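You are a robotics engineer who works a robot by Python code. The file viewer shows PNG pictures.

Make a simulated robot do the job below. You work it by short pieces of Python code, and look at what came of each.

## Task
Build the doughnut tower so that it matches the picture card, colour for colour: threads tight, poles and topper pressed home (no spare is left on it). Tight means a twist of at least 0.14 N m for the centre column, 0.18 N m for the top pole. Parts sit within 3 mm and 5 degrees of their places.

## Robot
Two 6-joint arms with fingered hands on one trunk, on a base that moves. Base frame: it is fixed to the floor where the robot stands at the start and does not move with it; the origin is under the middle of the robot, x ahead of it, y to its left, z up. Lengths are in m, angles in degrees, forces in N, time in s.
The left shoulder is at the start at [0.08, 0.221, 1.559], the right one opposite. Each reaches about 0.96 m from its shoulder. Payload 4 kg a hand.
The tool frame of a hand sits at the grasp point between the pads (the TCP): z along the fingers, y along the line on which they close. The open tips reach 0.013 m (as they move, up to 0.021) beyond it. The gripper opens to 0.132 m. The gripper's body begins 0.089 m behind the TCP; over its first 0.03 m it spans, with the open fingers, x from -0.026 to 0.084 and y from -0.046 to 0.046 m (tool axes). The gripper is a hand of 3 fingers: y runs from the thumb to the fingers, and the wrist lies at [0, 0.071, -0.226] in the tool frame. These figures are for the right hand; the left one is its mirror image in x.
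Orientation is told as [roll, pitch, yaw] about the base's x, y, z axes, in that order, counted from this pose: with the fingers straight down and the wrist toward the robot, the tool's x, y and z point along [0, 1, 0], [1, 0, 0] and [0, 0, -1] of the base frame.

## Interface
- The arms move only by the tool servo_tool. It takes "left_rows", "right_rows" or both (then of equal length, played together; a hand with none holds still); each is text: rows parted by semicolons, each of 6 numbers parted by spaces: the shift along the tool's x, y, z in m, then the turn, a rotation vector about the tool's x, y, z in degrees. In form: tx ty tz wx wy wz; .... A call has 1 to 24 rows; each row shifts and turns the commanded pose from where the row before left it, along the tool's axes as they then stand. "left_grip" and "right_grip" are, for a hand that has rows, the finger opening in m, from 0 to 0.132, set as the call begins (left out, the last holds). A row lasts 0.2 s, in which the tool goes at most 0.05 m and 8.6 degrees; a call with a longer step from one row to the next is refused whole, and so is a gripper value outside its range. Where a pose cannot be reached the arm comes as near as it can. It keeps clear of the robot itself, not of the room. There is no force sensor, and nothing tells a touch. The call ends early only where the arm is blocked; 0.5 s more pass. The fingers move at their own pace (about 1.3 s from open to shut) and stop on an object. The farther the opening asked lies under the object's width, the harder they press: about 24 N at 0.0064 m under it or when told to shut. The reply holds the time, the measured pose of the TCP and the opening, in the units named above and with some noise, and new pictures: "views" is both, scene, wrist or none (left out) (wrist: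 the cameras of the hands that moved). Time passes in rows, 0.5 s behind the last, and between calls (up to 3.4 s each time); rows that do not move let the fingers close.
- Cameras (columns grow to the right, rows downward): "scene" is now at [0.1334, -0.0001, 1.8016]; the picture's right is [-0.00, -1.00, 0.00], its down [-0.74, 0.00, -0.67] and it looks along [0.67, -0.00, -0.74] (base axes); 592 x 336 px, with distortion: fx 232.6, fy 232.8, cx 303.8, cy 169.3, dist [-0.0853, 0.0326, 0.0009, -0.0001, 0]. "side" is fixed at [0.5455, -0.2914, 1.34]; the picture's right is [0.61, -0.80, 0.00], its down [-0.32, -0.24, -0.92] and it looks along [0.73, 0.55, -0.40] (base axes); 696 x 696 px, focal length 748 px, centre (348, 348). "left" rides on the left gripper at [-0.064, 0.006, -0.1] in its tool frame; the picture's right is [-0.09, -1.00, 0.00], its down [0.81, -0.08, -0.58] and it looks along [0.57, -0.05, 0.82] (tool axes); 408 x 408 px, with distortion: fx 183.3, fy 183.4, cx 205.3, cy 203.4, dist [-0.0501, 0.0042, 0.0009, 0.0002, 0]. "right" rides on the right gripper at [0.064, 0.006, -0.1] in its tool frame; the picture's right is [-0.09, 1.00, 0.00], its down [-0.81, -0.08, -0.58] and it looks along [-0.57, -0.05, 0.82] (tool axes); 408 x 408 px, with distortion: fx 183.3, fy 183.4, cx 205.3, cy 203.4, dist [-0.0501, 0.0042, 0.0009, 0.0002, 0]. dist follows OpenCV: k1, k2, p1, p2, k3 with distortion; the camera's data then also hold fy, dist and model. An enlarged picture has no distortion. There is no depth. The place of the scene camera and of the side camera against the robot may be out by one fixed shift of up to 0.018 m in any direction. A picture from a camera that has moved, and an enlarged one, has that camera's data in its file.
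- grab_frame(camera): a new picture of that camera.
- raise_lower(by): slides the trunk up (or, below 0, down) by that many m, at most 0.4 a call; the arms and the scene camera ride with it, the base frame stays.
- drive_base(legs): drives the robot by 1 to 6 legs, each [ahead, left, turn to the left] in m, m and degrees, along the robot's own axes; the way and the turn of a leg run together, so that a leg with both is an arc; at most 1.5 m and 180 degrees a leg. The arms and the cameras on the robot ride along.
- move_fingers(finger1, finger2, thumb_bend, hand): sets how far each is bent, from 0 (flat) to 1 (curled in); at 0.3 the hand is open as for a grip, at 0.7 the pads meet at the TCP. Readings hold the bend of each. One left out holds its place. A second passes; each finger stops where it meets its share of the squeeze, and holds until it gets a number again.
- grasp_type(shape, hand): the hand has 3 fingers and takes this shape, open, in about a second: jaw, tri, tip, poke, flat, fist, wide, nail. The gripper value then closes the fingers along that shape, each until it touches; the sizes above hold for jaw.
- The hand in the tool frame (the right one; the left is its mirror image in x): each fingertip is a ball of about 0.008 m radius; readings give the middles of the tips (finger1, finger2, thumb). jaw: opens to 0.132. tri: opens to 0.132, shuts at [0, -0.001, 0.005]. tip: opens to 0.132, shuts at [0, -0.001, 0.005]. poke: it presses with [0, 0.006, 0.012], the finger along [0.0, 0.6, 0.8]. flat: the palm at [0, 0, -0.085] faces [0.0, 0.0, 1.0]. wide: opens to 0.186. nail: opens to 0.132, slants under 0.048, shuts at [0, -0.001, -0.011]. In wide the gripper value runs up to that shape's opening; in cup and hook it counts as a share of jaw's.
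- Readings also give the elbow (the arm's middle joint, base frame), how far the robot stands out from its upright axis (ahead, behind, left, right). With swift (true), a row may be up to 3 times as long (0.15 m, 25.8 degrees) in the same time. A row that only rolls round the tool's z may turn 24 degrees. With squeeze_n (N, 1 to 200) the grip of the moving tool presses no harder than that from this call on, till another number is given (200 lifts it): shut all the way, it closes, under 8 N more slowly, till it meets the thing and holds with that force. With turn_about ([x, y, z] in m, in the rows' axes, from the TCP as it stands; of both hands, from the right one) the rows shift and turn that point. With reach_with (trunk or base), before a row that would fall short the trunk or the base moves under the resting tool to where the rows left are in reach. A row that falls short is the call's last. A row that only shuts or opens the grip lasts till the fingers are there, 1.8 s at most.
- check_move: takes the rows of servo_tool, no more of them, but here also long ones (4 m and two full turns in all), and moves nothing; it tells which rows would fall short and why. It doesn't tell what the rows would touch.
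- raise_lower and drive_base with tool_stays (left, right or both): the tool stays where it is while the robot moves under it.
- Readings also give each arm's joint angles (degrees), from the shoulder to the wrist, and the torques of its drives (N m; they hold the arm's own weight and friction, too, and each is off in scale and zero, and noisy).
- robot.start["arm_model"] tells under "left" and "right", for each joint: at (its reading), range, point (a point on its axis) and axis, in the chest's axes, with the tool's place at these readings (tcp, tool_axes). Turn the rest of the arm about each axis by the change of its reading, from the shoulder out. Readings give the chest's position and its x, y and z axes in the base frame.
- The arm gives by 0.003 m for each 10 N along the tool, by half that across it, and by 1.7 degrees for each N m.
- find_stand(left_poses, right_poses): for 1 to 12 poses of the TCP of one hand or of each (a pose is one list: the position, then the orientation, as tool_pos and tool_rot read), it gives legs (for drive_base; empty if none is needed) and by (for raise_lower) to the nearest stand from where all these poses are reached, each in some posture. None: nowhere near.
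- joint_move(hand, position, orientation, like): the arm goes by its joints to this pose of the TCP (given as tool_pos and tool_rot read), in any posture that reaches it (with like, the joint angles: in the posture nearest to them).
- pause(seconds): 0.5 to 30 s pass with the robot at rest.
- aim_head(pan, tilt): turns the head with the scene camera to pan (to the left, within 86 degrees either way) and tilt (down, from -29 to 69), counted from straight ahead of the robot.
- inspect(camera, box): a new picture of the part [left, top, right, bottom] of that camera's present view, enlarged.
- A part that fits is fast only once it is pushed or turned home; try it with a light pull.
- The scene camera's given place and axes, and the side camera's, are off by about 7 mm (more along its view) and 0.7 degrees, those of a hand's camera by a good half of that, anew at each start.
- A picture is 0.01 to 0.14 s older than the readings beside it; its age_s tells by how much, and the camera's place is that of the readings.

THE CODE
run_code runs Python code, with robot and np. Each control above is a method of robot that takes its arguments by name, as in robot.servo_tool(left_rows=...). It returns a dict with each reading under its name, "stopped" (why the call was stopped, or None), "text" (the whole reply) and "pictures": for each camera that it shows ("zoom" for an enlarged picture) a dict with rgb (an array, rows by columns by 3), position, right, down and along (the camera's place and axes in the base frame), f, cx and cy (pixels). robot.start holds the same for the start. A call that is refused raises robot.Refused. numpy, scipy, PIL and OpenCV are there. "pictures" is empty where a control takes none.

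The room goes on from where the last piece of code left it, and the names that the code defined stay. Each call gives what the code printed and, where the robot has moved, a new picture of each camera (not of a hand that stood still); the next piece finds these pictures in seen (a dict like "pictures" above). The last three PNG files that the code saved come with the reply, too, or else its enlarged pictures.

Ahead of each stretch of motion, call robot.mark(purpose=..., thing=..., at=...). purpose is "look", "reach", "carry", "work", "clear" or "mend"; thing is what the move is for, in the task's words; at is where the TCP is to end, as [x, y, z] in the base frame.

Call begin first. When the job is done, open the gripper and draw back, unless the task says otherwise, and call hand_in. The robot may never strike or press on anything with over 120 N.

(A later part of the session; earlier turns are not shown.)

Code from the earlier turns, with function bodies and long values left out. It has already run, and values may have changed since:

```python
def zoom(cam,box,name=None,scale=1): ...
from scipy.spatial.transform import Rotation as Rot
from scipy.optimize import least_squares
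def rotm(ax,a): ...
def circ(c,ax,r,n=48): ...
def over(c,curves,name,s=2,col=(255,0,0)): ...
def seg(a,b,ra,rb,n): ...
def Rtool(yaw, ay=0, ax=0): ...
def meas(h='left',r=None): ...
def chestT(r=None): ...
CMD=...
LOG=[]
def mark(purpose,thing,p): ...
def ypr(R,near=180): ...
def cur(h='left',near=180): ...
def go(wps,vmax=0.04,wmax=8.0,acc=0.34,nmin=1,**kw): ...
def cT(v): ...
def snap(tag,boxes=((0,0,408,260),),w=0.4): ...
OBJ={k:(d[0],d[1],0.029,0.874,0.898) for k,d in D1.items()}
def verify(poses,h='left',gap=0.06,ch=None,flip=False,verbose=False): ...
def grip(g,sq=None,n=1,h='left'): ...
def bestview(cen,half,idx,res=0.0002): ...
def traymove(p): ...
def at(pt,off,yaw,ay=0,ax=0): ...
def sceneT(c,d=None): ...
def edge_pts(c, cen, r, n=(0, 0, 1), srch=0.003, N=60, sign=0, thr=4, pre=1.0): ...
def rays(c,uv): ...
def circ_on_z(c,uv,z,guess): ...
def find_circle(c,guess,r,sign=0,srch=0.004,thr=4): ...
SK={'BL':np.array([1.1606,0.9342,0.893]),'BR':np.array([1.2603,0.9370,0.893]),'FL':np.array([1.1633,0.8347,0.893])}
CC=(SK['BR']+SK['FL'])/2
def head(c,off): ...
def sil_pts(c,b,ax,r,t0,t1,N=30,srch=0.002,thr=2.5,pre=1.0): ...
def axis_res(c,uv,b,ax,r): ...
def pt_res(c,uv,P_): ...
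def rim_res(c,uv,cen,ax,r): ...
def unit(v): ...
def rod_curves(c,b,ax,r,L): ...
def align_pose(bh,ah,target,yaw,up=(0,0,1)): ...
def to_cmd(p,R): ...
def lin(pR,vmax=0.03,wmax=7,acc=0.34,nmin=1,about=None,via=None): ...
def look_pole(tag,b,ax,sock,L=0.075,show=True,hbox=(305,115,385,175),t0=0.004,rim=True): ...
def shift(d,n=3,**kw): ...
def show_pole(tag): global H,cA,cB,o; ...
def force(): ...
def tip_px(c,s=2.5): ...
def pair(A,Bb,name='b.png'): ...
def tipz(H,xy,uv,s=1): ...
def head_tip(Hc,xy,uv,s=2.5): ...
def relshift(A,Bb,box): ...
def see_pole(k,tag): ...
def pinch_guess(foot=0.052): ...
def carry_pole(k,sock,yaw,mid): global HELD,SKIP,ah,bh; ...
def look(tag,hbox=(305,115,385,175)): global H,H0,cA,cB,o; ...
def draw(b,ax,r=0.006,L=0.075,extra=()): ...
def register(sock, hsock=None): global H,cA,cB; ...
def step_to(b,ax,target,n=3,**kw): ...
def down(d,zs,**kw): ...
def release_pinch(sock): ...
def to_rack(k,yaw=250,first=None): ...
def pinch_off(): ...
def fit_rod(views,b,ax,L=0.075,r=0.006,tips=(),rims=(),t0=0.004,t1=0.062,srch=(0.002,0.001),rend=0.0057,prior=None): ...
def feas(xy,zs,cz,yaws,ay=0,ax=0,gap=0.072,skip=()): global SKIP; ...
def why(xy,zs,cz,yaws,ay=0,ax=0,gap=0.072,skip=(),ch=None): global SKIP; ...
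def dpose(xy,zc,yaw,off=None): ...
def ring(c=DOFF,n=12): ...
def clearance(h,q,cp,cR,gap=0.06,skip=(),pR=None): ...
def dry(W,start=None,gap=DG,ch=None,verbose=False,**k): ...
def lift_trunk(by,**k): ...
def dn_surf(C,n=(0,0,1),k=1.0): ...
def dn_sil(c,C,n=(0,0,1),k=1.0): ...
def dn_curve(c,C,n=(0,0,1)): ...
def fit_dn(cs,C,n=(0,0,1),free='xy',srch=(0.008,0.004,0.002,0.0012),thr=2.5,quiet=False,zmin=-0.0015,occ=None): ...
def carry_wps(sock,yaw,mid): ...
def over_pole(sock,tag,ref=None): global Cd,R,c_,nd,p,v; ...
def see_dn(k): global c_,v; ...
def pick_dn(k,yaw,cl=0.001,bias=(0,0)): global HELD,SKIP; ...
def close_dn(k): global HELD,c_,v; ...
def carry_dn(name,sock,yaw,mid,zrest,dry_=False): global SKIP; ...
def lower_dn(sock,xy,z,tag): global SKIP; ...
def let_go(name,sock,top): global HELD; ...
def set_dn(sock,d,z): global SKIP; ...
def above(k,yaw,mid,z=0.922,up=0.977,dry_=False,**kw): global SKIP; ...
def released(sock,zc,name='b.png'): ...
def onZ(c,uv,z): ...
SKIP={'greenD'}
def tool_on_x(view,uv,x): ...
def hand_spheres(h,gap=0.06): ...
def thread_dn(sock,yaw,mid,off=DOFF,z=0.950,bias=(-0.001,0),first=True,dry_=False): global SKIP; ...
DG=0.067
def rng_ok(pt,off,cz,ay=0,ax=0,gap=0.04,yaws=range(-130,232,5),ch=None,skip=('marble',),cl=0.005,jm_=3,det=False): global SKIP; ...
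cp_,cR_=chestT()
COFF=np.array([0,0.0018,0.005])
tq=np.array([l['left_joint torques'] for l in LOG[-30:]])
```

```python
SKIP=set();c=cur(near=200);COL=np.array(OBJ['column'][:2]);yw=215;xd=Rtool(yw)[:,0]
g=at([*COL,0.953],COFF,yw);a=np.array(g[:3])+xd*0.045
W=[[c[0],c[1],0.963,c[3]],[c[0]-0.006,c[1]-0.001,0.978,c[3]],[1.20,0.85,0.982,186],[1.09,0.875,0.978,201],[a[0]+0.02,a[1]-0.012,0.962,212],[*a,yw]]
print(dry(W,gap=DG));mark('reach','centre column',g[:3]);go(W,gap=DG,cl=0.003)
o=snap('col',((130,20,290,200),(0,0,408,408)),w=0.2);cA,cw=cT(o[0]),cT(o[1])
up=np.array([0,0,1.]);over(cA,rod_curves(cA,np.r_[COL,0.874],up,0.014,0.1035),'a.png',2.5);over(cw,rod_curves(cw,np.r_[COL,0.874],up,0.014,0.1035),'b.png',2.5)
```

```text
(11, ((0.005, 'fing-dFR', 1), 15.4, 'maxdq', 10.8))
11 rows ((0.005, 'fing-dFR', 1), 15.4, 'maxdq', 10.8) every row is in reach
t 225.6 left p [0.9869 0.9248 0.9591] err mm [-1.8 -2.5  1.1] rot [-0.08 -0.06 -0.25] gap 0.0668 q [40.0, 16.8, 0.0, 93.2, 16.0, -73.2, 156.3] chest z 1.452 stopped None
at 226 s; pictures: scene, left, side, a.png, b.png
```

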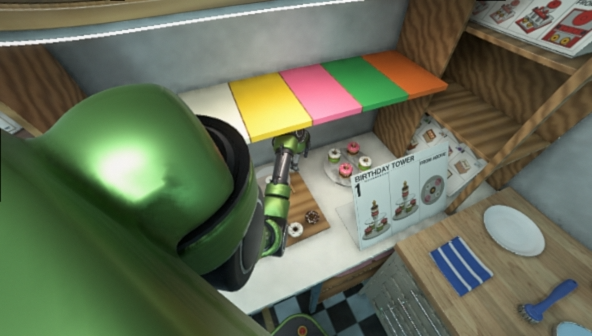

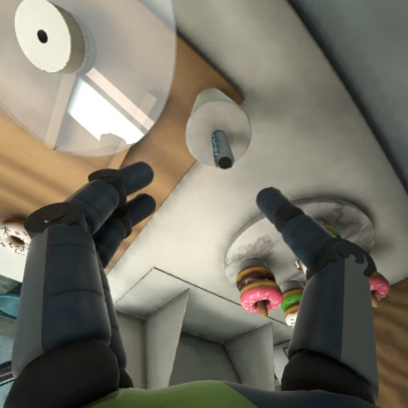

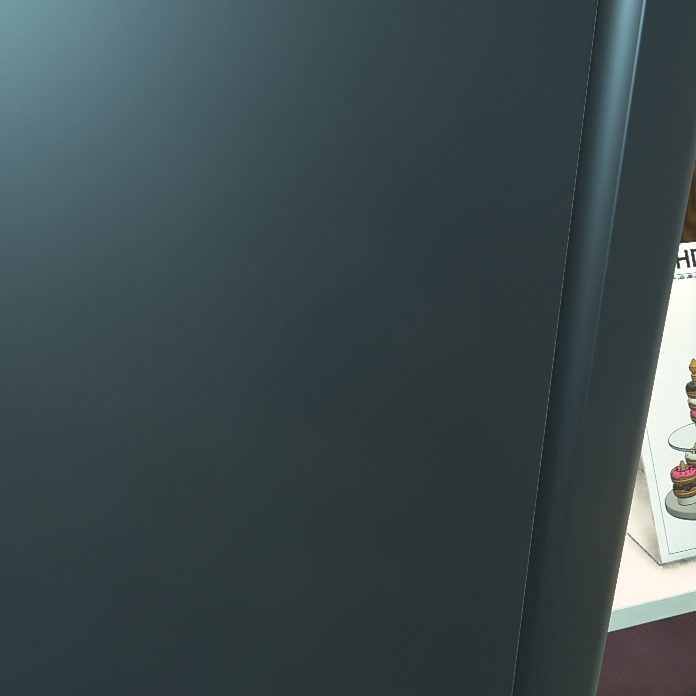

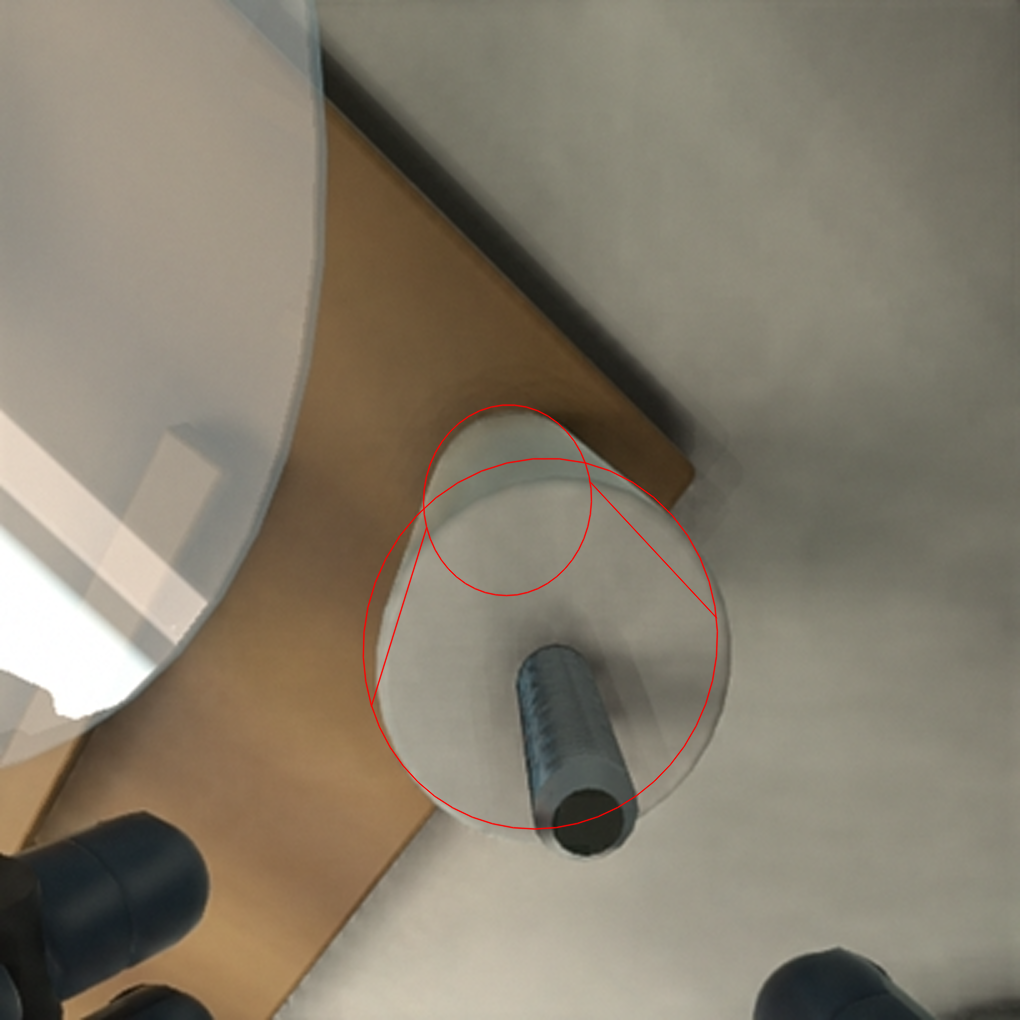

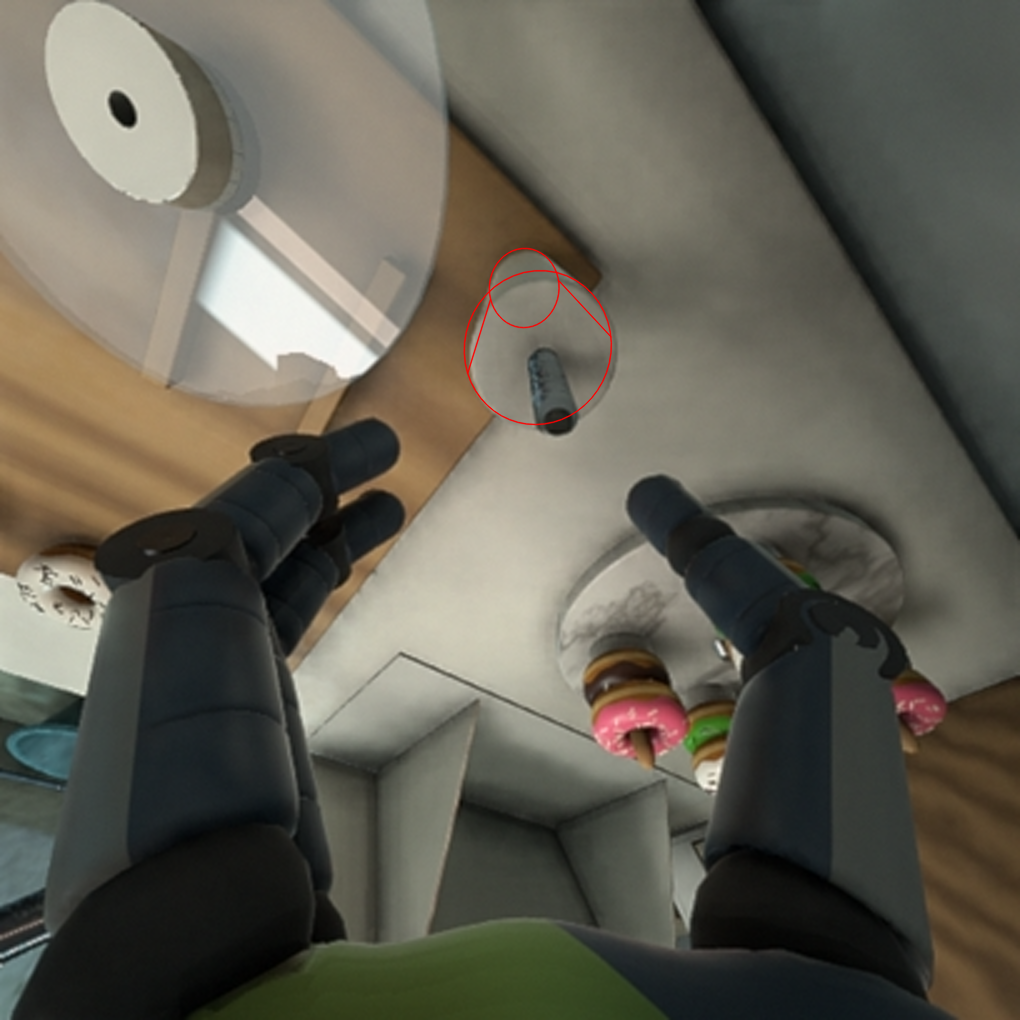

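```python
t1=find_circle(cA,[COL[0]+0.0013,COL[1],0.9775],0.014,0,0.002,2);t2=onZ(cA,np.array([587,821])/2.5,1.006);print(t1,t2)
hb=snap('hub',((0,0,130,130),),w=0.2)[0];ch_=cT(hb);print('hub hole',onZ(cw,np.array([123,108])/2.5,0.906))
COL=t1[:2];OBJ['column']=(*COL,0.014,0.874,0.979);OBJ['colstud']=(*COL,0.003,0.97,1.007)
p,_=meas();e=(p-CMD['left'][0]);g=at([*COL,0.953],COFF,yw);g[0]-=e[0]*0.3;g[1]-=e[1]*0.3
go([g],vmax=0.018,grip=0.046,gap=0.046,cl=0.002)
o=snap('col2',((130,120,290,330),),w=0.2);cA=cT(o[0]);p,R=o[0]['pose']
t1=find_circle(cA,[*COL,0.9775],0.014,0,0.003,2);print(t1,'in hand',R.T@(np.r_[t1[:2],p[2]-0.005]-p))
over(cA,rod_curves(cA,np.r_[t1[:2],0.874],up,0.014,0.1035),'a.png',2.5)
```

```text
[ 0.9632  0.9627  0.9775  0.0141 43.    ] [0.9633 0.9627 1.006 ]
hub hole [0.8471 0.9288 0.906 ]
5 rows ((0.0072, 'fing-column', 3), 15.9, 'maxdq', 1.5) every row is in reach
t 227.1 left p [0.9628 0.9631 0.9592] err mm [-2.3 -1.4  1.2] rot [-0.   -0.   -0.35] gap 0.0455 q [44.5, 20.1, 0.0, 88.5, 18.9, -73.2, 151.5] chest z 1.452 stopped None
[ 0.9639  0.9622  0.9775  0.0138 36.    ] in hand [0.0013 0.0002 0.005 ]
at 227 s; pictures: scene, left, side, a.png
```

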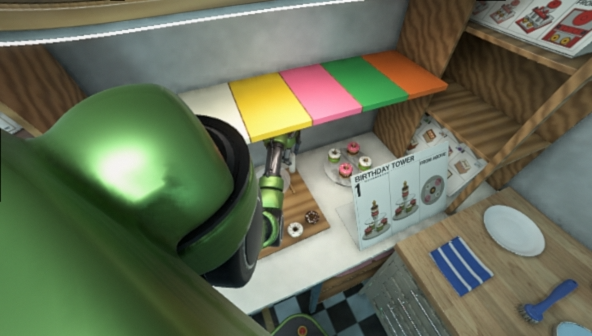

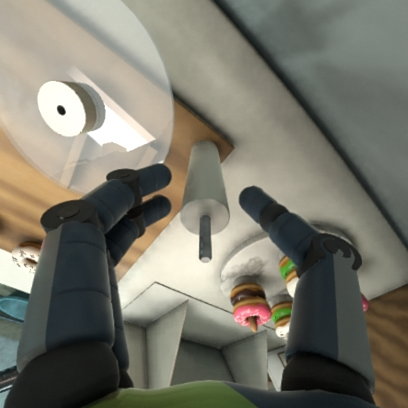

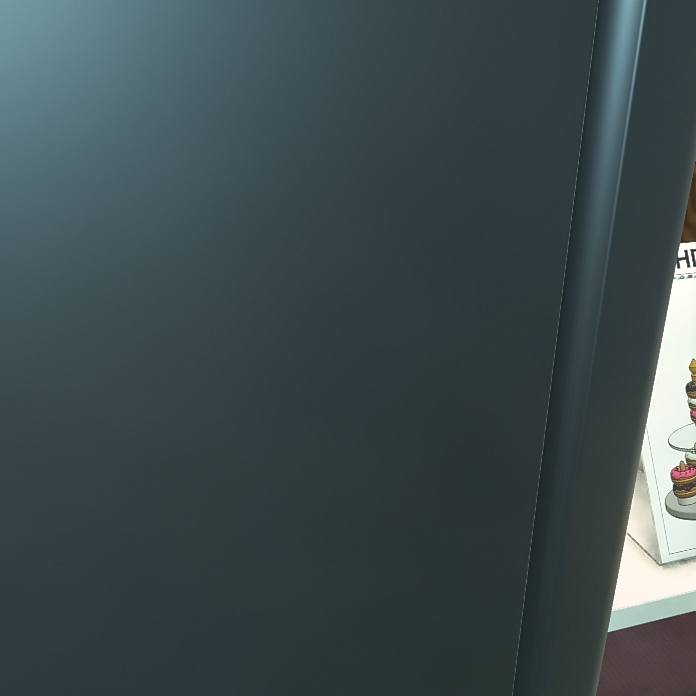

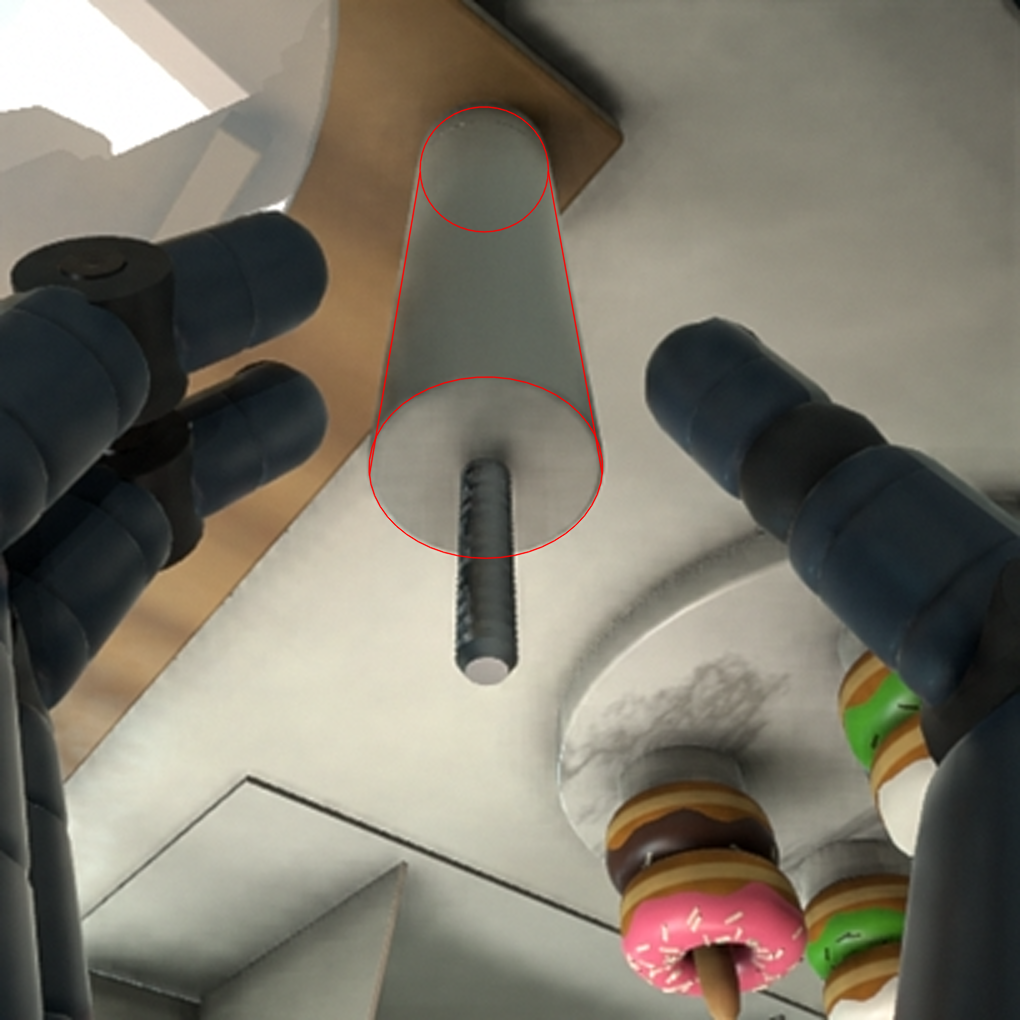

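```python
grip(0,10);z0=meas()[0][2]
def see_col(tag,bh,ah,tip=None):
    global o,cA,p,R
    o=snap(tag,((150,125,260,280),),w=0);cA=cT(o[0]);p,R=o[0]['pose'];b=p+R@bh;ax=R@ah
    for sr_ in(0.003,0.0015,0.0008):
        E=sil_pts(cA,b,ax,0.014,0.003,0.062,srch=sr_,thr=1.5);Tp=edge_pts(cA,b+ax*0.1035,0.014,ax,srch=sr_,thr=1.5);S=sil_pts(cA,b,ax,0.003,0.106,0.129,srch=min(sr_,0.002),thr=2.5)
        Bt=edge_pts(cA,b,0.014,ax,srch=sr_,thr=1.5);P3=None
        if len(Bt):
            d=rays(cA,Bt);P3=cA['position']+d*(((b-cA['position'])@ax)/(d@ax))[:,None];Bt=Bt[(P3-b)@unit(cA['position']-b-ax*((cA['position']-b)@ax))>0.006]
        def f(x):
            b_=x[:3];a_=unit([x[3],x[4],1]);r=[axis_res(cA,E,b_,a_,0.014),rim_res(cA,Tp,b_+a_*0.1035,a_,0.014),axis_res(cA,S,b_,a_,0.003)]
            if len(Bt): r.append(2*rim_res(cA,Bt,b_,a_,0.014))
            r=np.concatenate(r);r=r/np.sqrt(1+(r/0.0004)**2)
            return np.r_[r,(R.T@(b_-p)-bh)[2]*2]
        s=least_squares(f,np.r_[b,ax[0]/ax[2],ax[1]/ax[2]],x_scale=[1e-3]*3+[1e-2]*2);b=s.x[:3];ax=unit([s.x[3],s.x[4],1])
    print('foot',b,'tilt',np.degrees(s.x[3:5]).round(2),'n',len(E),len(Tp),len(S),len(Bt),'inl',(np.abs(s.fun)<0.00025).sum());bh,ah=R.T@(b-p),R.T@ax;print('in hand',bh.round(4),ah.round(4))
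    over(cA,rod_curves(cA,b,ax,0.014,0.1035)+rod_curves(cA,b+ax*0.1035,ax,0.003,0.0285),'a.png',2.5);return b,ax,bh,ah
bh=np.array([0.0005,0.0012,z0-0.874]);ah=np.array([0,0,-1.])
b,ax,bh,ah=see_col('colg',bh,ah)
```

```text
t 228.7 left p [0.9627 0.963  0.959 ] err mm [-2.5 -1.5  1. ] rot [-0.06  0.08 -0.35] gap 0.0207 q [44.5, 20.1, 0.0, 88.5, 18.8, -73.2, 151.5] chest z 1.452 stopped None
tips [[-0.0124, 0.0176, 0.0053], [0.0122, 0.0189, 0.0054], [0.0007, -0.0177, 0.0039]] [0.64, 0.63, 0.64]
foot [0.9626 0.9625 0.874 ] tilt [-0.45 -1.45] n 53 58 60 19 inl 157
in hand [0.0003 0.0002 0.085 ] [ 0.0164  0.0226 -0.9996]
at 229 s; pictures: scene, left, side, a.png
```

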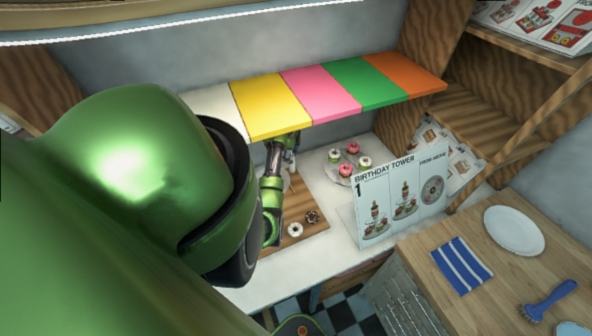

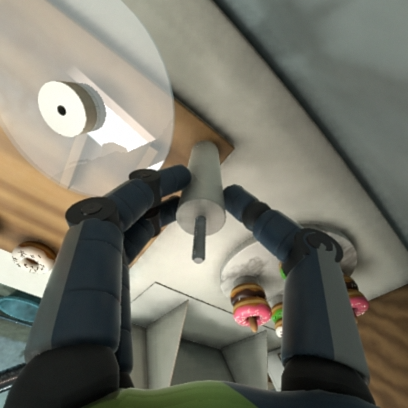

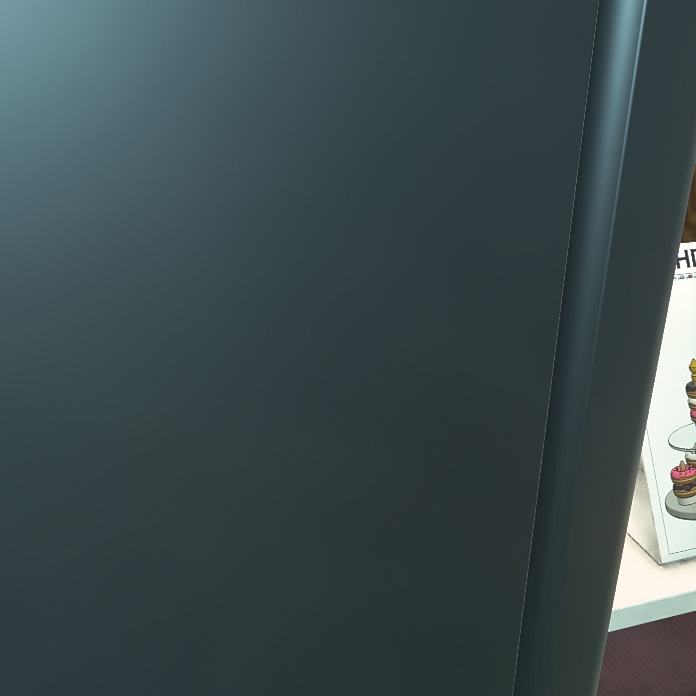

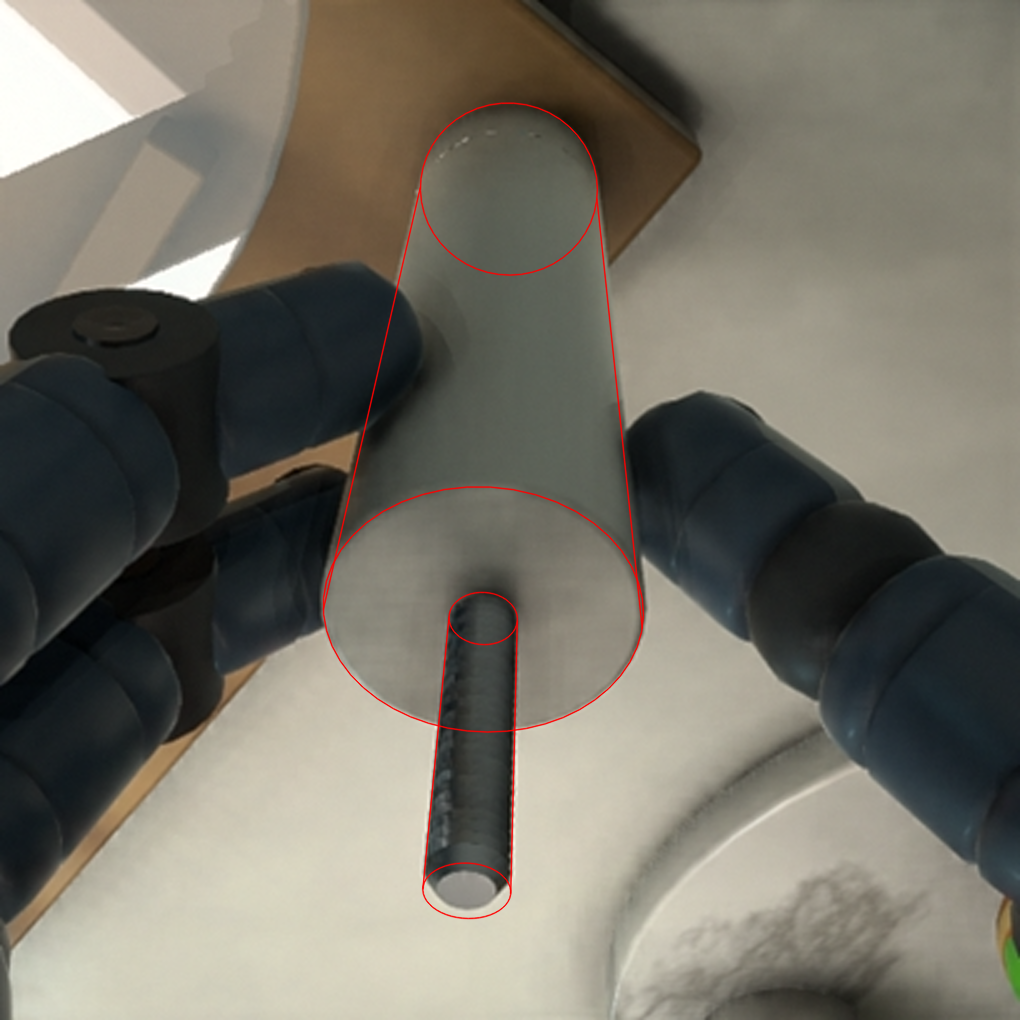

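```python
def col_held(bh,ah): return np.vstack([seg(bh+ah*0.011,bh+ah*0.093,0.014,0.014,10),seg(bh+ah*0.105,bh+ah*0.13,0.003,0.003,4)])
HELD=col_held(bh,ah);OBJ.pop('column');OBJ.pop('colstud');SKIP=set()
pe,Re=align_pose(bh,ah,[1.10,0.8848,0.897],200);e=ypr(Re,200);c=cur(near=200)
for cz in(1.452,1.42,1.39,1.36,1.345): print(cz,verify([(pe,Re)],gap=0.022,ch=(np.r_[cp_[:2],cz],cR_)))
W=[[c[0],c[1],0.968,c[3]],[c[0]+0.02,c[1]-0.02,0.979,213,e[1]*0.3,e[2]*0.3],[1.05,0.895,0.981,204,e[1],e[2]],[*pe,*e]]
mark('carry','centre column',[*CC[:2],0.975]);go(W,gap=0.022,vmax=0.03,cl=-0.004 if 0 else 0.002)
b,ax,bh,ah=see_col('col3',bh,ah)
```

```text
1.452 ((0.013, 'held-marble', 1), 18.5, 'maxdq', 0)
1.42 ((0.013, 'held-marble', 1), 17.1, 'maxdq', 0)
1.39 ((0.013, 'held-marble', 1), 15.7, 'maxdq', 0)
1.36 ((0.013, 'held-marble', 1), 14.5, 'maxdq', 0)
1.345 ((0.013, 'held-marble', 1), 13.9, 'maxdq', 0)
8 rows ((0.0129, 'held-marble', 7), 17.7, 'maxdq', 3.1) every row is in reach
t 230.8 left p [1.1016 0.8847 0.9822] err mm [ 0.2 -2.5  0.3] rot [-0.1   0.39  0.06] gap 0.0211 q [28.6, 25.4, 0.0, 84.8, 17.9, -76.0, 153.8] chest z 1.452 stopped None
foot [1.1014 0.8825 0.8972] tilt [-0.9  -0.52] n 51 53 60 19 inl 148
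in hand [ 0.0006 -0.0016  0.0851] [ 0.0189  0.0475 -0.9987]
at 231 s; pictures: scene, left, side, a.png
```

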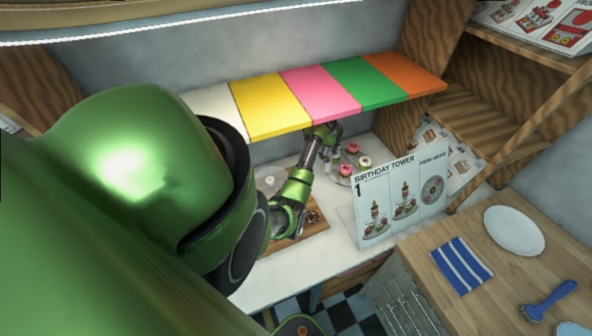

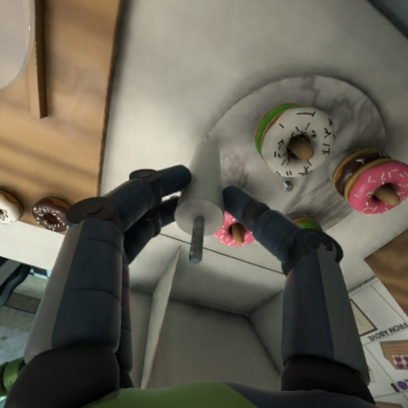

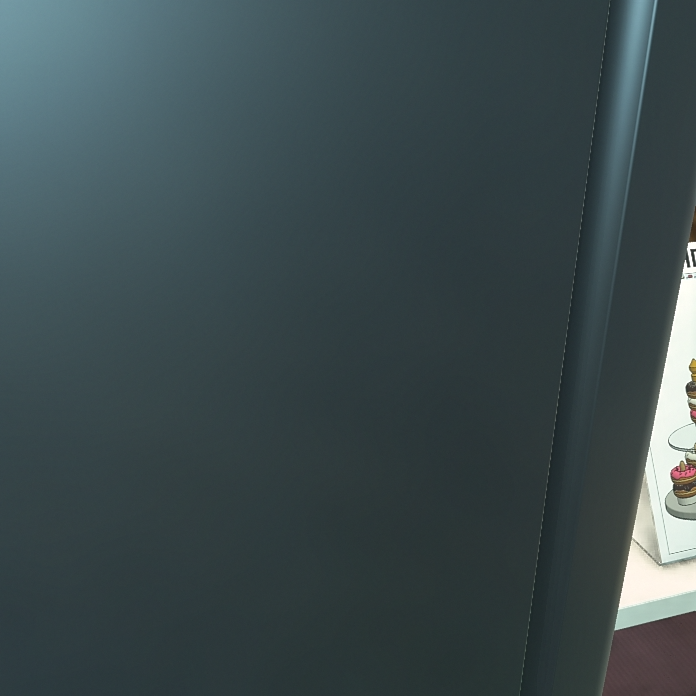

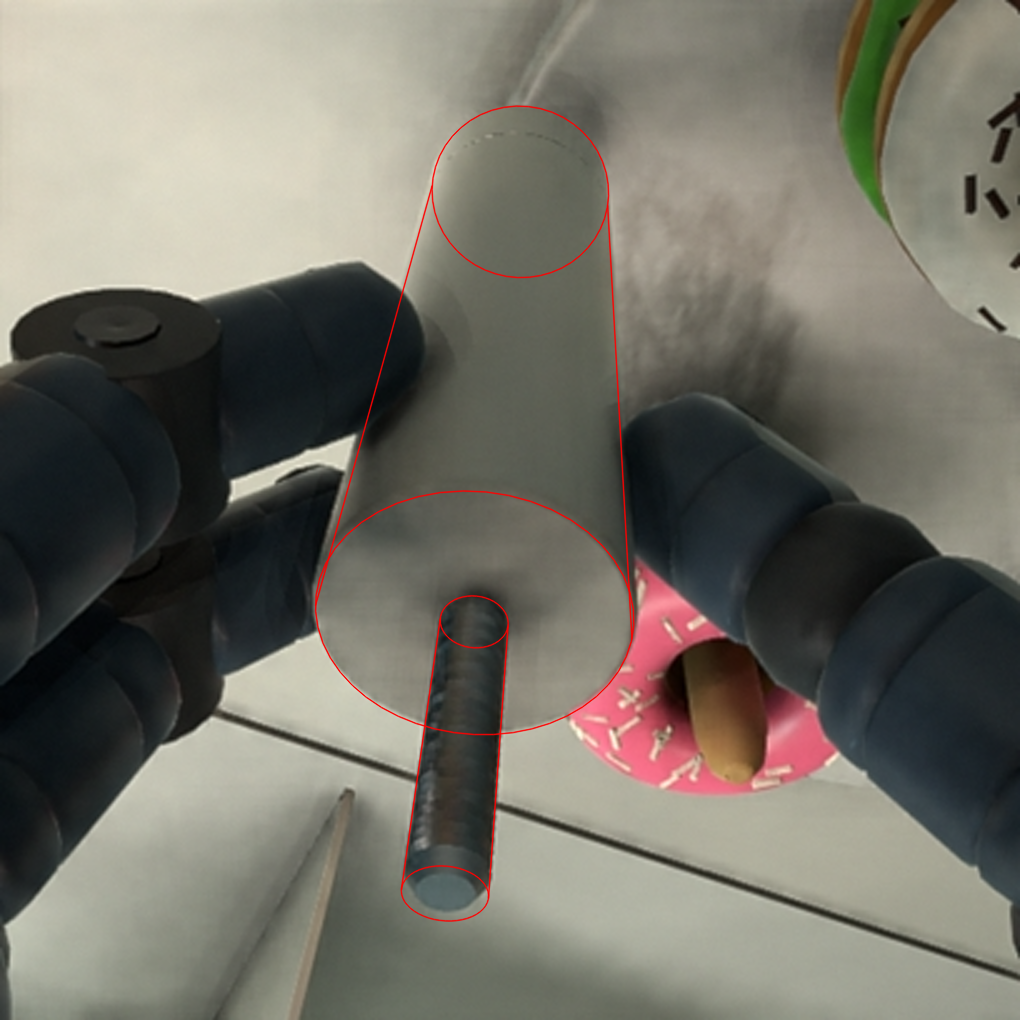

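```python
lift_trunk(-0.107,tool_stays='left')
b,ax,bh,ah=see_col('col4',bh,ah)
vw=snap('col4w',((240,90,400,250),),w=0)[0];cw=cT(vw)
over(cw,[circ([*SK[k][:2],0.9555],(0,0,1),0.002) for k in SK]+[circ([*CC[:2],0.8915],(0,0,1),0.004)],'b.png',2.5)
zoom('scene',(305,105,385,175),'c.png',2.5)
```

```text
cmd shift mm [ 0.61 -1.63  1.19] rot [-0.03 -0.    0.  ] rms 0.85 tips [ 0.6  0.5  0.1 -0.3  0.1 -0.4  0.5 -0.3  0.2]
t 232.9 left p [1.1012 0.8859 0.9833] err mm [-0.8  0.4  0.2] rot [-0.04  0.3   0.16] gap 0.0207 q [28.6, 31.4, 0.0, 93.7, 17.4, -90.2, 158.4] chest z 1.347 stopped None
foot [1.1009 0.8837 0.8982] tilt [-0.63 -0.41] n 54 53 60 18 inl 151
in hand [ 0.0006 -0.0013  0.0852] [ 0.0187  0.0407 -0.999 ]
at 233 s; pictures: scene, right, side, a.png, b.png, c.png
```

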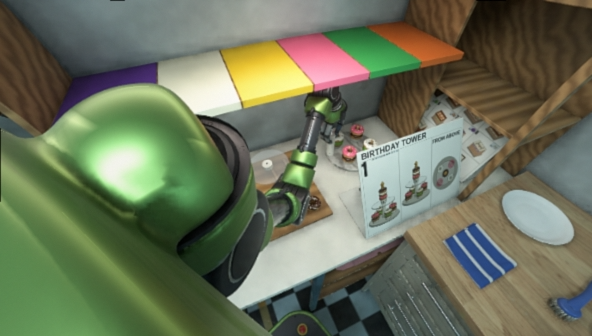

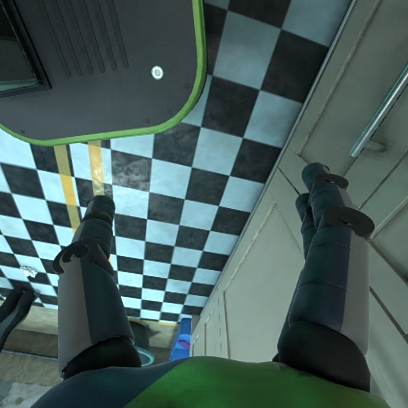

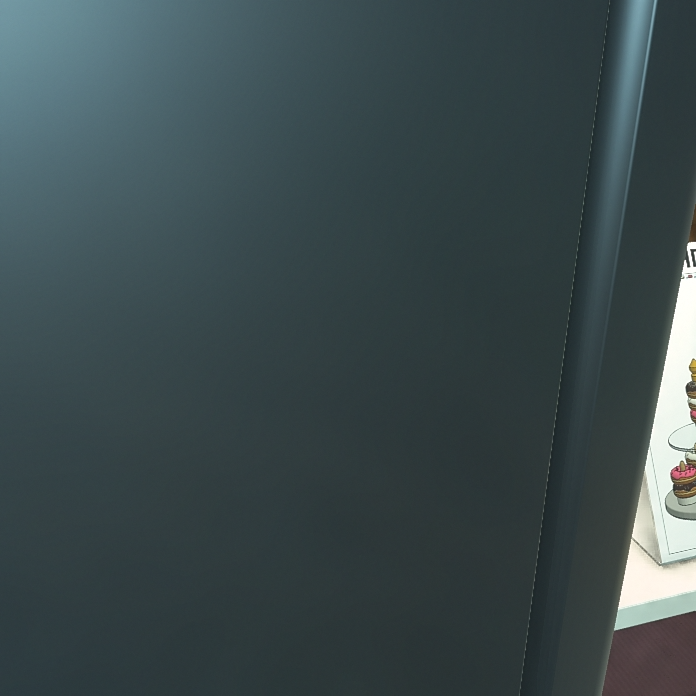

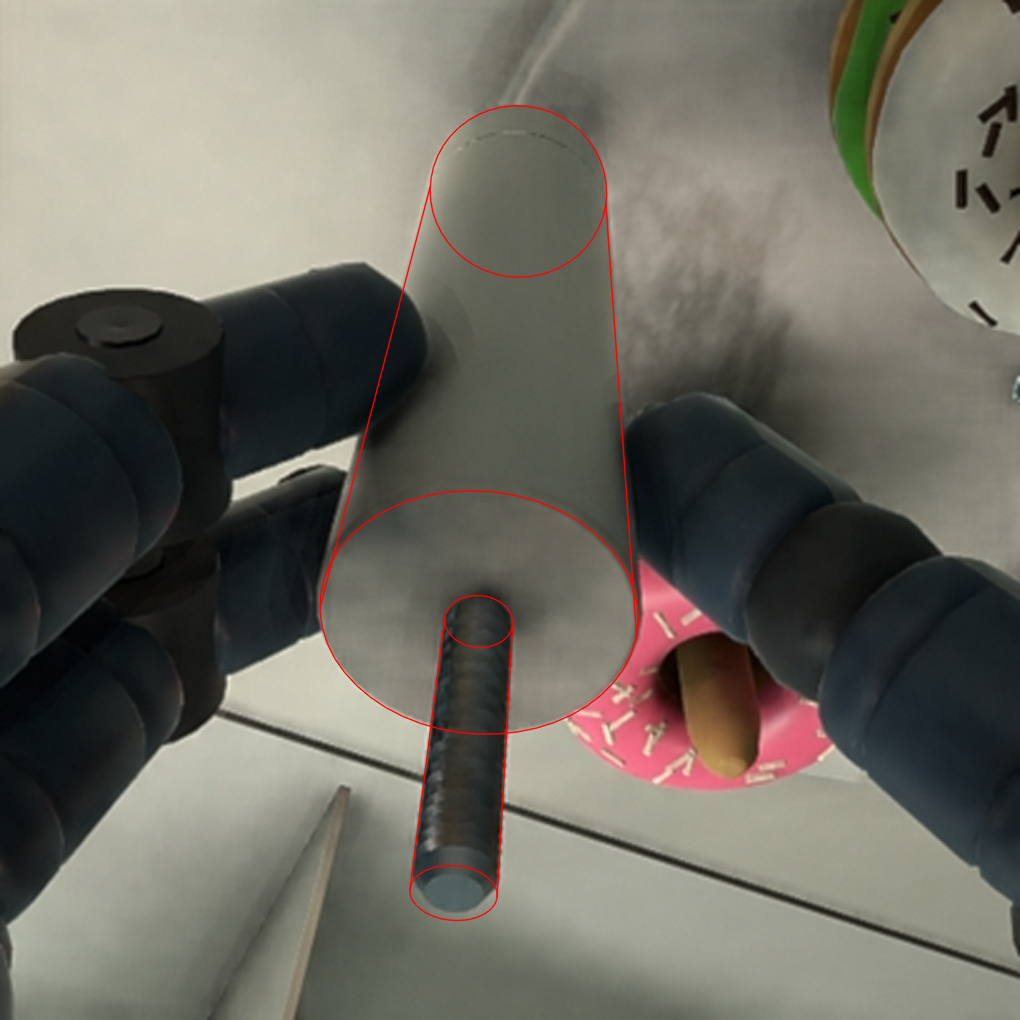

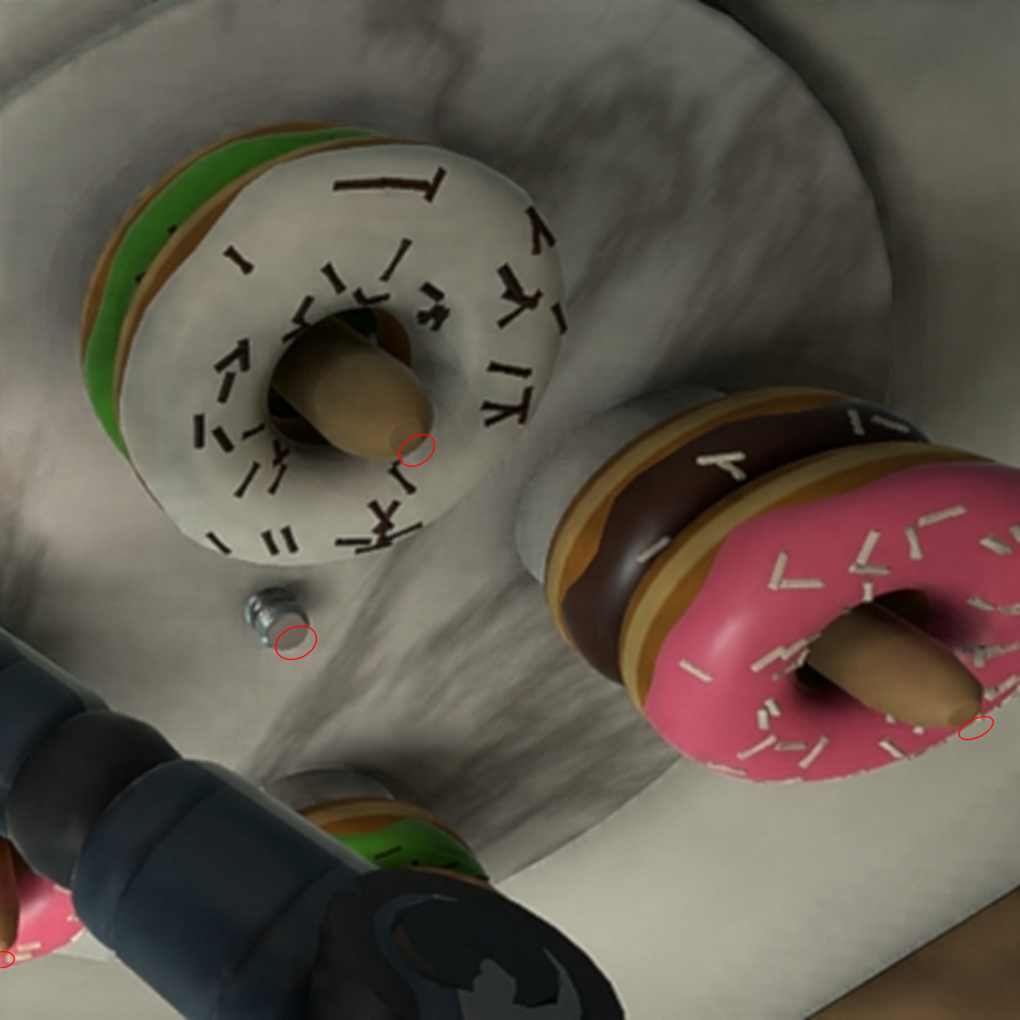

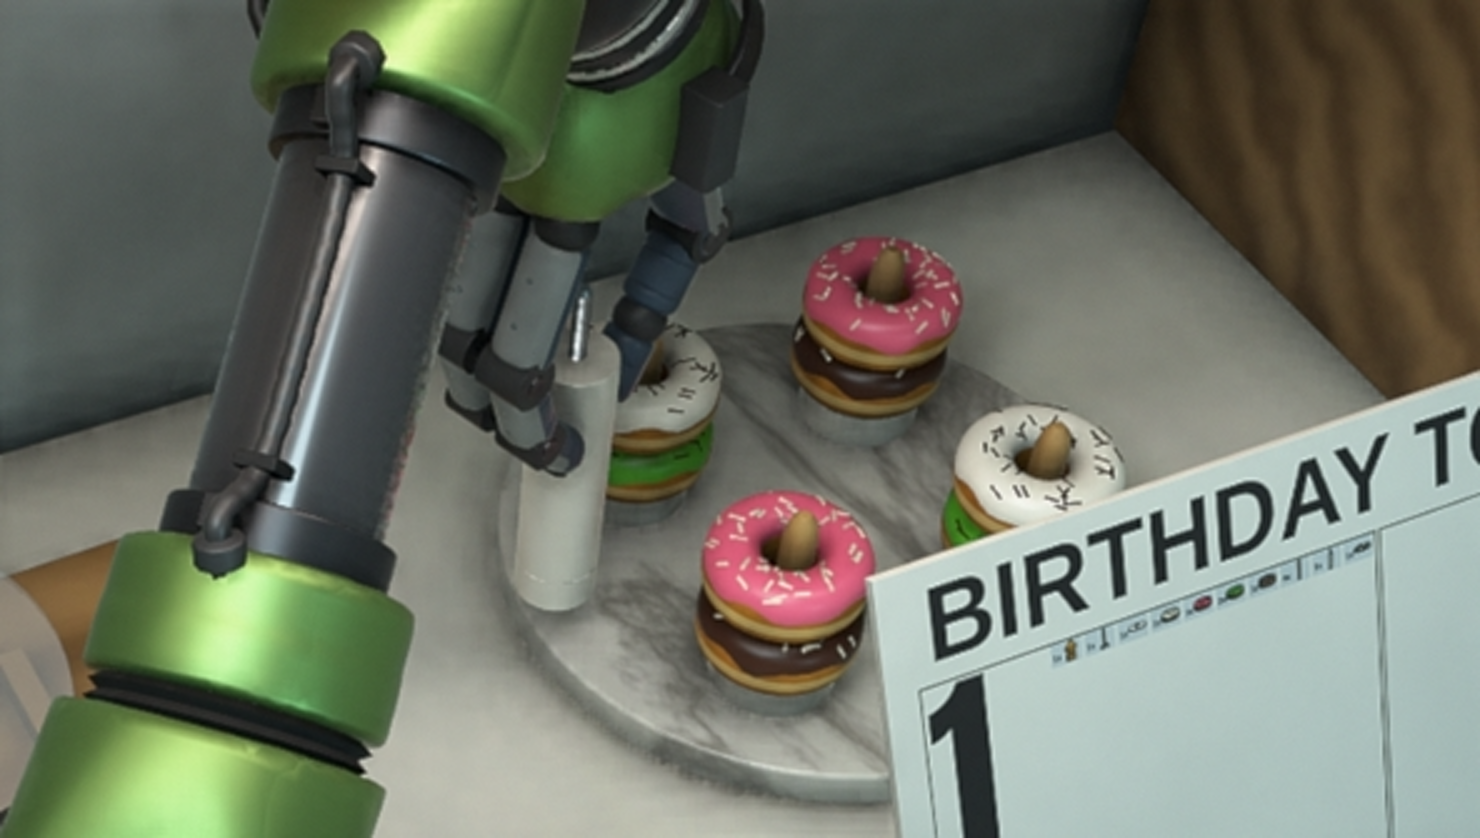

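```python
LM={k:np.r_[SK[k][:2],0.9555] for k in SK};LM['stud']=np.r_[CC[:2],0.8915]
def reg(obs,p,sp=(0.002,0.002,0.0008),sr=0.15,so=0.0003):
    # obs: (cam,uv,P) ; returns shift and rotation (about p) that bring the hand to its true pose
    def f(x):
        Q=Rot.from_rotvec(x[3:]).as_matrix();r=[]
        for c,uv,P_ in obs: r.append(pt_res(c,uv,p+Q.T@(np.array(P_)-p-x[:3]))/so)
        return np.concatenate(r+[x[:3]/np.array(sp),x[3:]/np.radians(sr)])
    s=least_squares(f,np.zeros(6),x_scale=1e-3);print('reg mm',(s.x[:3]*1000).round(1),'deg',np.degrees(s.x[3:]).round(2),'res',[round(float(np.linalg.norm(s.fun[3*i:3*i+3])*so*1000),2) for i in range(len(obs))])
    return s.x[:3],Rot.from_rotvec(s.x[3:]).as_matrix()
A=lambda *a:np.array(a)/2.5
d,Q=reg([(cw,A(406,440),LM['BL']),(cw,A(963,714),LM['BR']),(cw,A(291,629),LM['stud']),(cA,A(731,766),LM['FL'])],p)
bt=p+d+Q@R@bh;at_=Q@R@ah;print(bt,np.degrees(at_[:2]))
HELD=col_held(bh,ah)
pc,Rc=CMD['left'];k=np.cross(at_,[0,0,1]);Rn=rotm(k,np.arcsin(np.linalg.norm(k)))@Rc;e=ypr(Rn,200);off=(pc+Rc@bh)-bt
Rf=rotm([0,0,1],np.radians(203-e[0]))@Rn
W=[[*(np.array([1.125,0.8846,0.8975])+off-Rn@bh),*e],[*(np.array([1.175,0.885,0.8975])+off-Rn@bh),*e],[*(np.r_[CC[:2],0.8962]+off-Rf@bh),*ypr(Rf,200)]]
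print(off,dry(W,gap=0.022,vmax=0.022))
```

```text
reg mm [ 1.7 -0.6  1.1] deg [-0.22 -0.15 -0.01] res [0.55, 0.19, 0.68, 0.25]
[1.1029 0.8827 0.8993] [-0.7791 -0.1949]
[-0.0007  0.0007 -0.0013] (7, ((0.0061, 'held-dBL', 4), 7.2, 'maxdq', 4.7))
at 233 s; pictures: none, as the robot has not moved
```

```python
go(W,gap=0.022,vmax=0.022,cl=0.003)
b,ax,bh,ah=see_col('col5',bh,ah)
vw=snap('col5w',((60,60,200,200),(220,60,360,200),(130,180,330,300)),w=0);c1,c2,c3=[cT(x) for x in vw]
cv=[circ(LM[k],(0,0,1),0.002) for k in SK]
over(c1,cv,'b.png',2.5);over(c2,cv,'c.png',2.5)
```

```text
7 rows ((0.0061, 'held-dBL', 4), 7.2, 'maxdq', 4.7) every row is in reach
t 234.7 left p [1.2143 0.8888 0.9803] err mm [ 2.3 -0.2  0.3] rot [ 0.17  0.07 -0.32] gap 0.0207 q [20.7, 43.4, 0.0, 71.5, 11.3, -78.4, 164.6] chest z 1.347 stopped None
foot [1.2129 0.8866 0.8952] tilt [ 0.13 -0.51] n 49 53 59 21 inl 147
in hand [ 0.0005 -0.001   0.0851] [ 0.0213  0.0379 -0.9991]
at 235 s; pictures: scene, left, side, a.png, b.png, c.png
```

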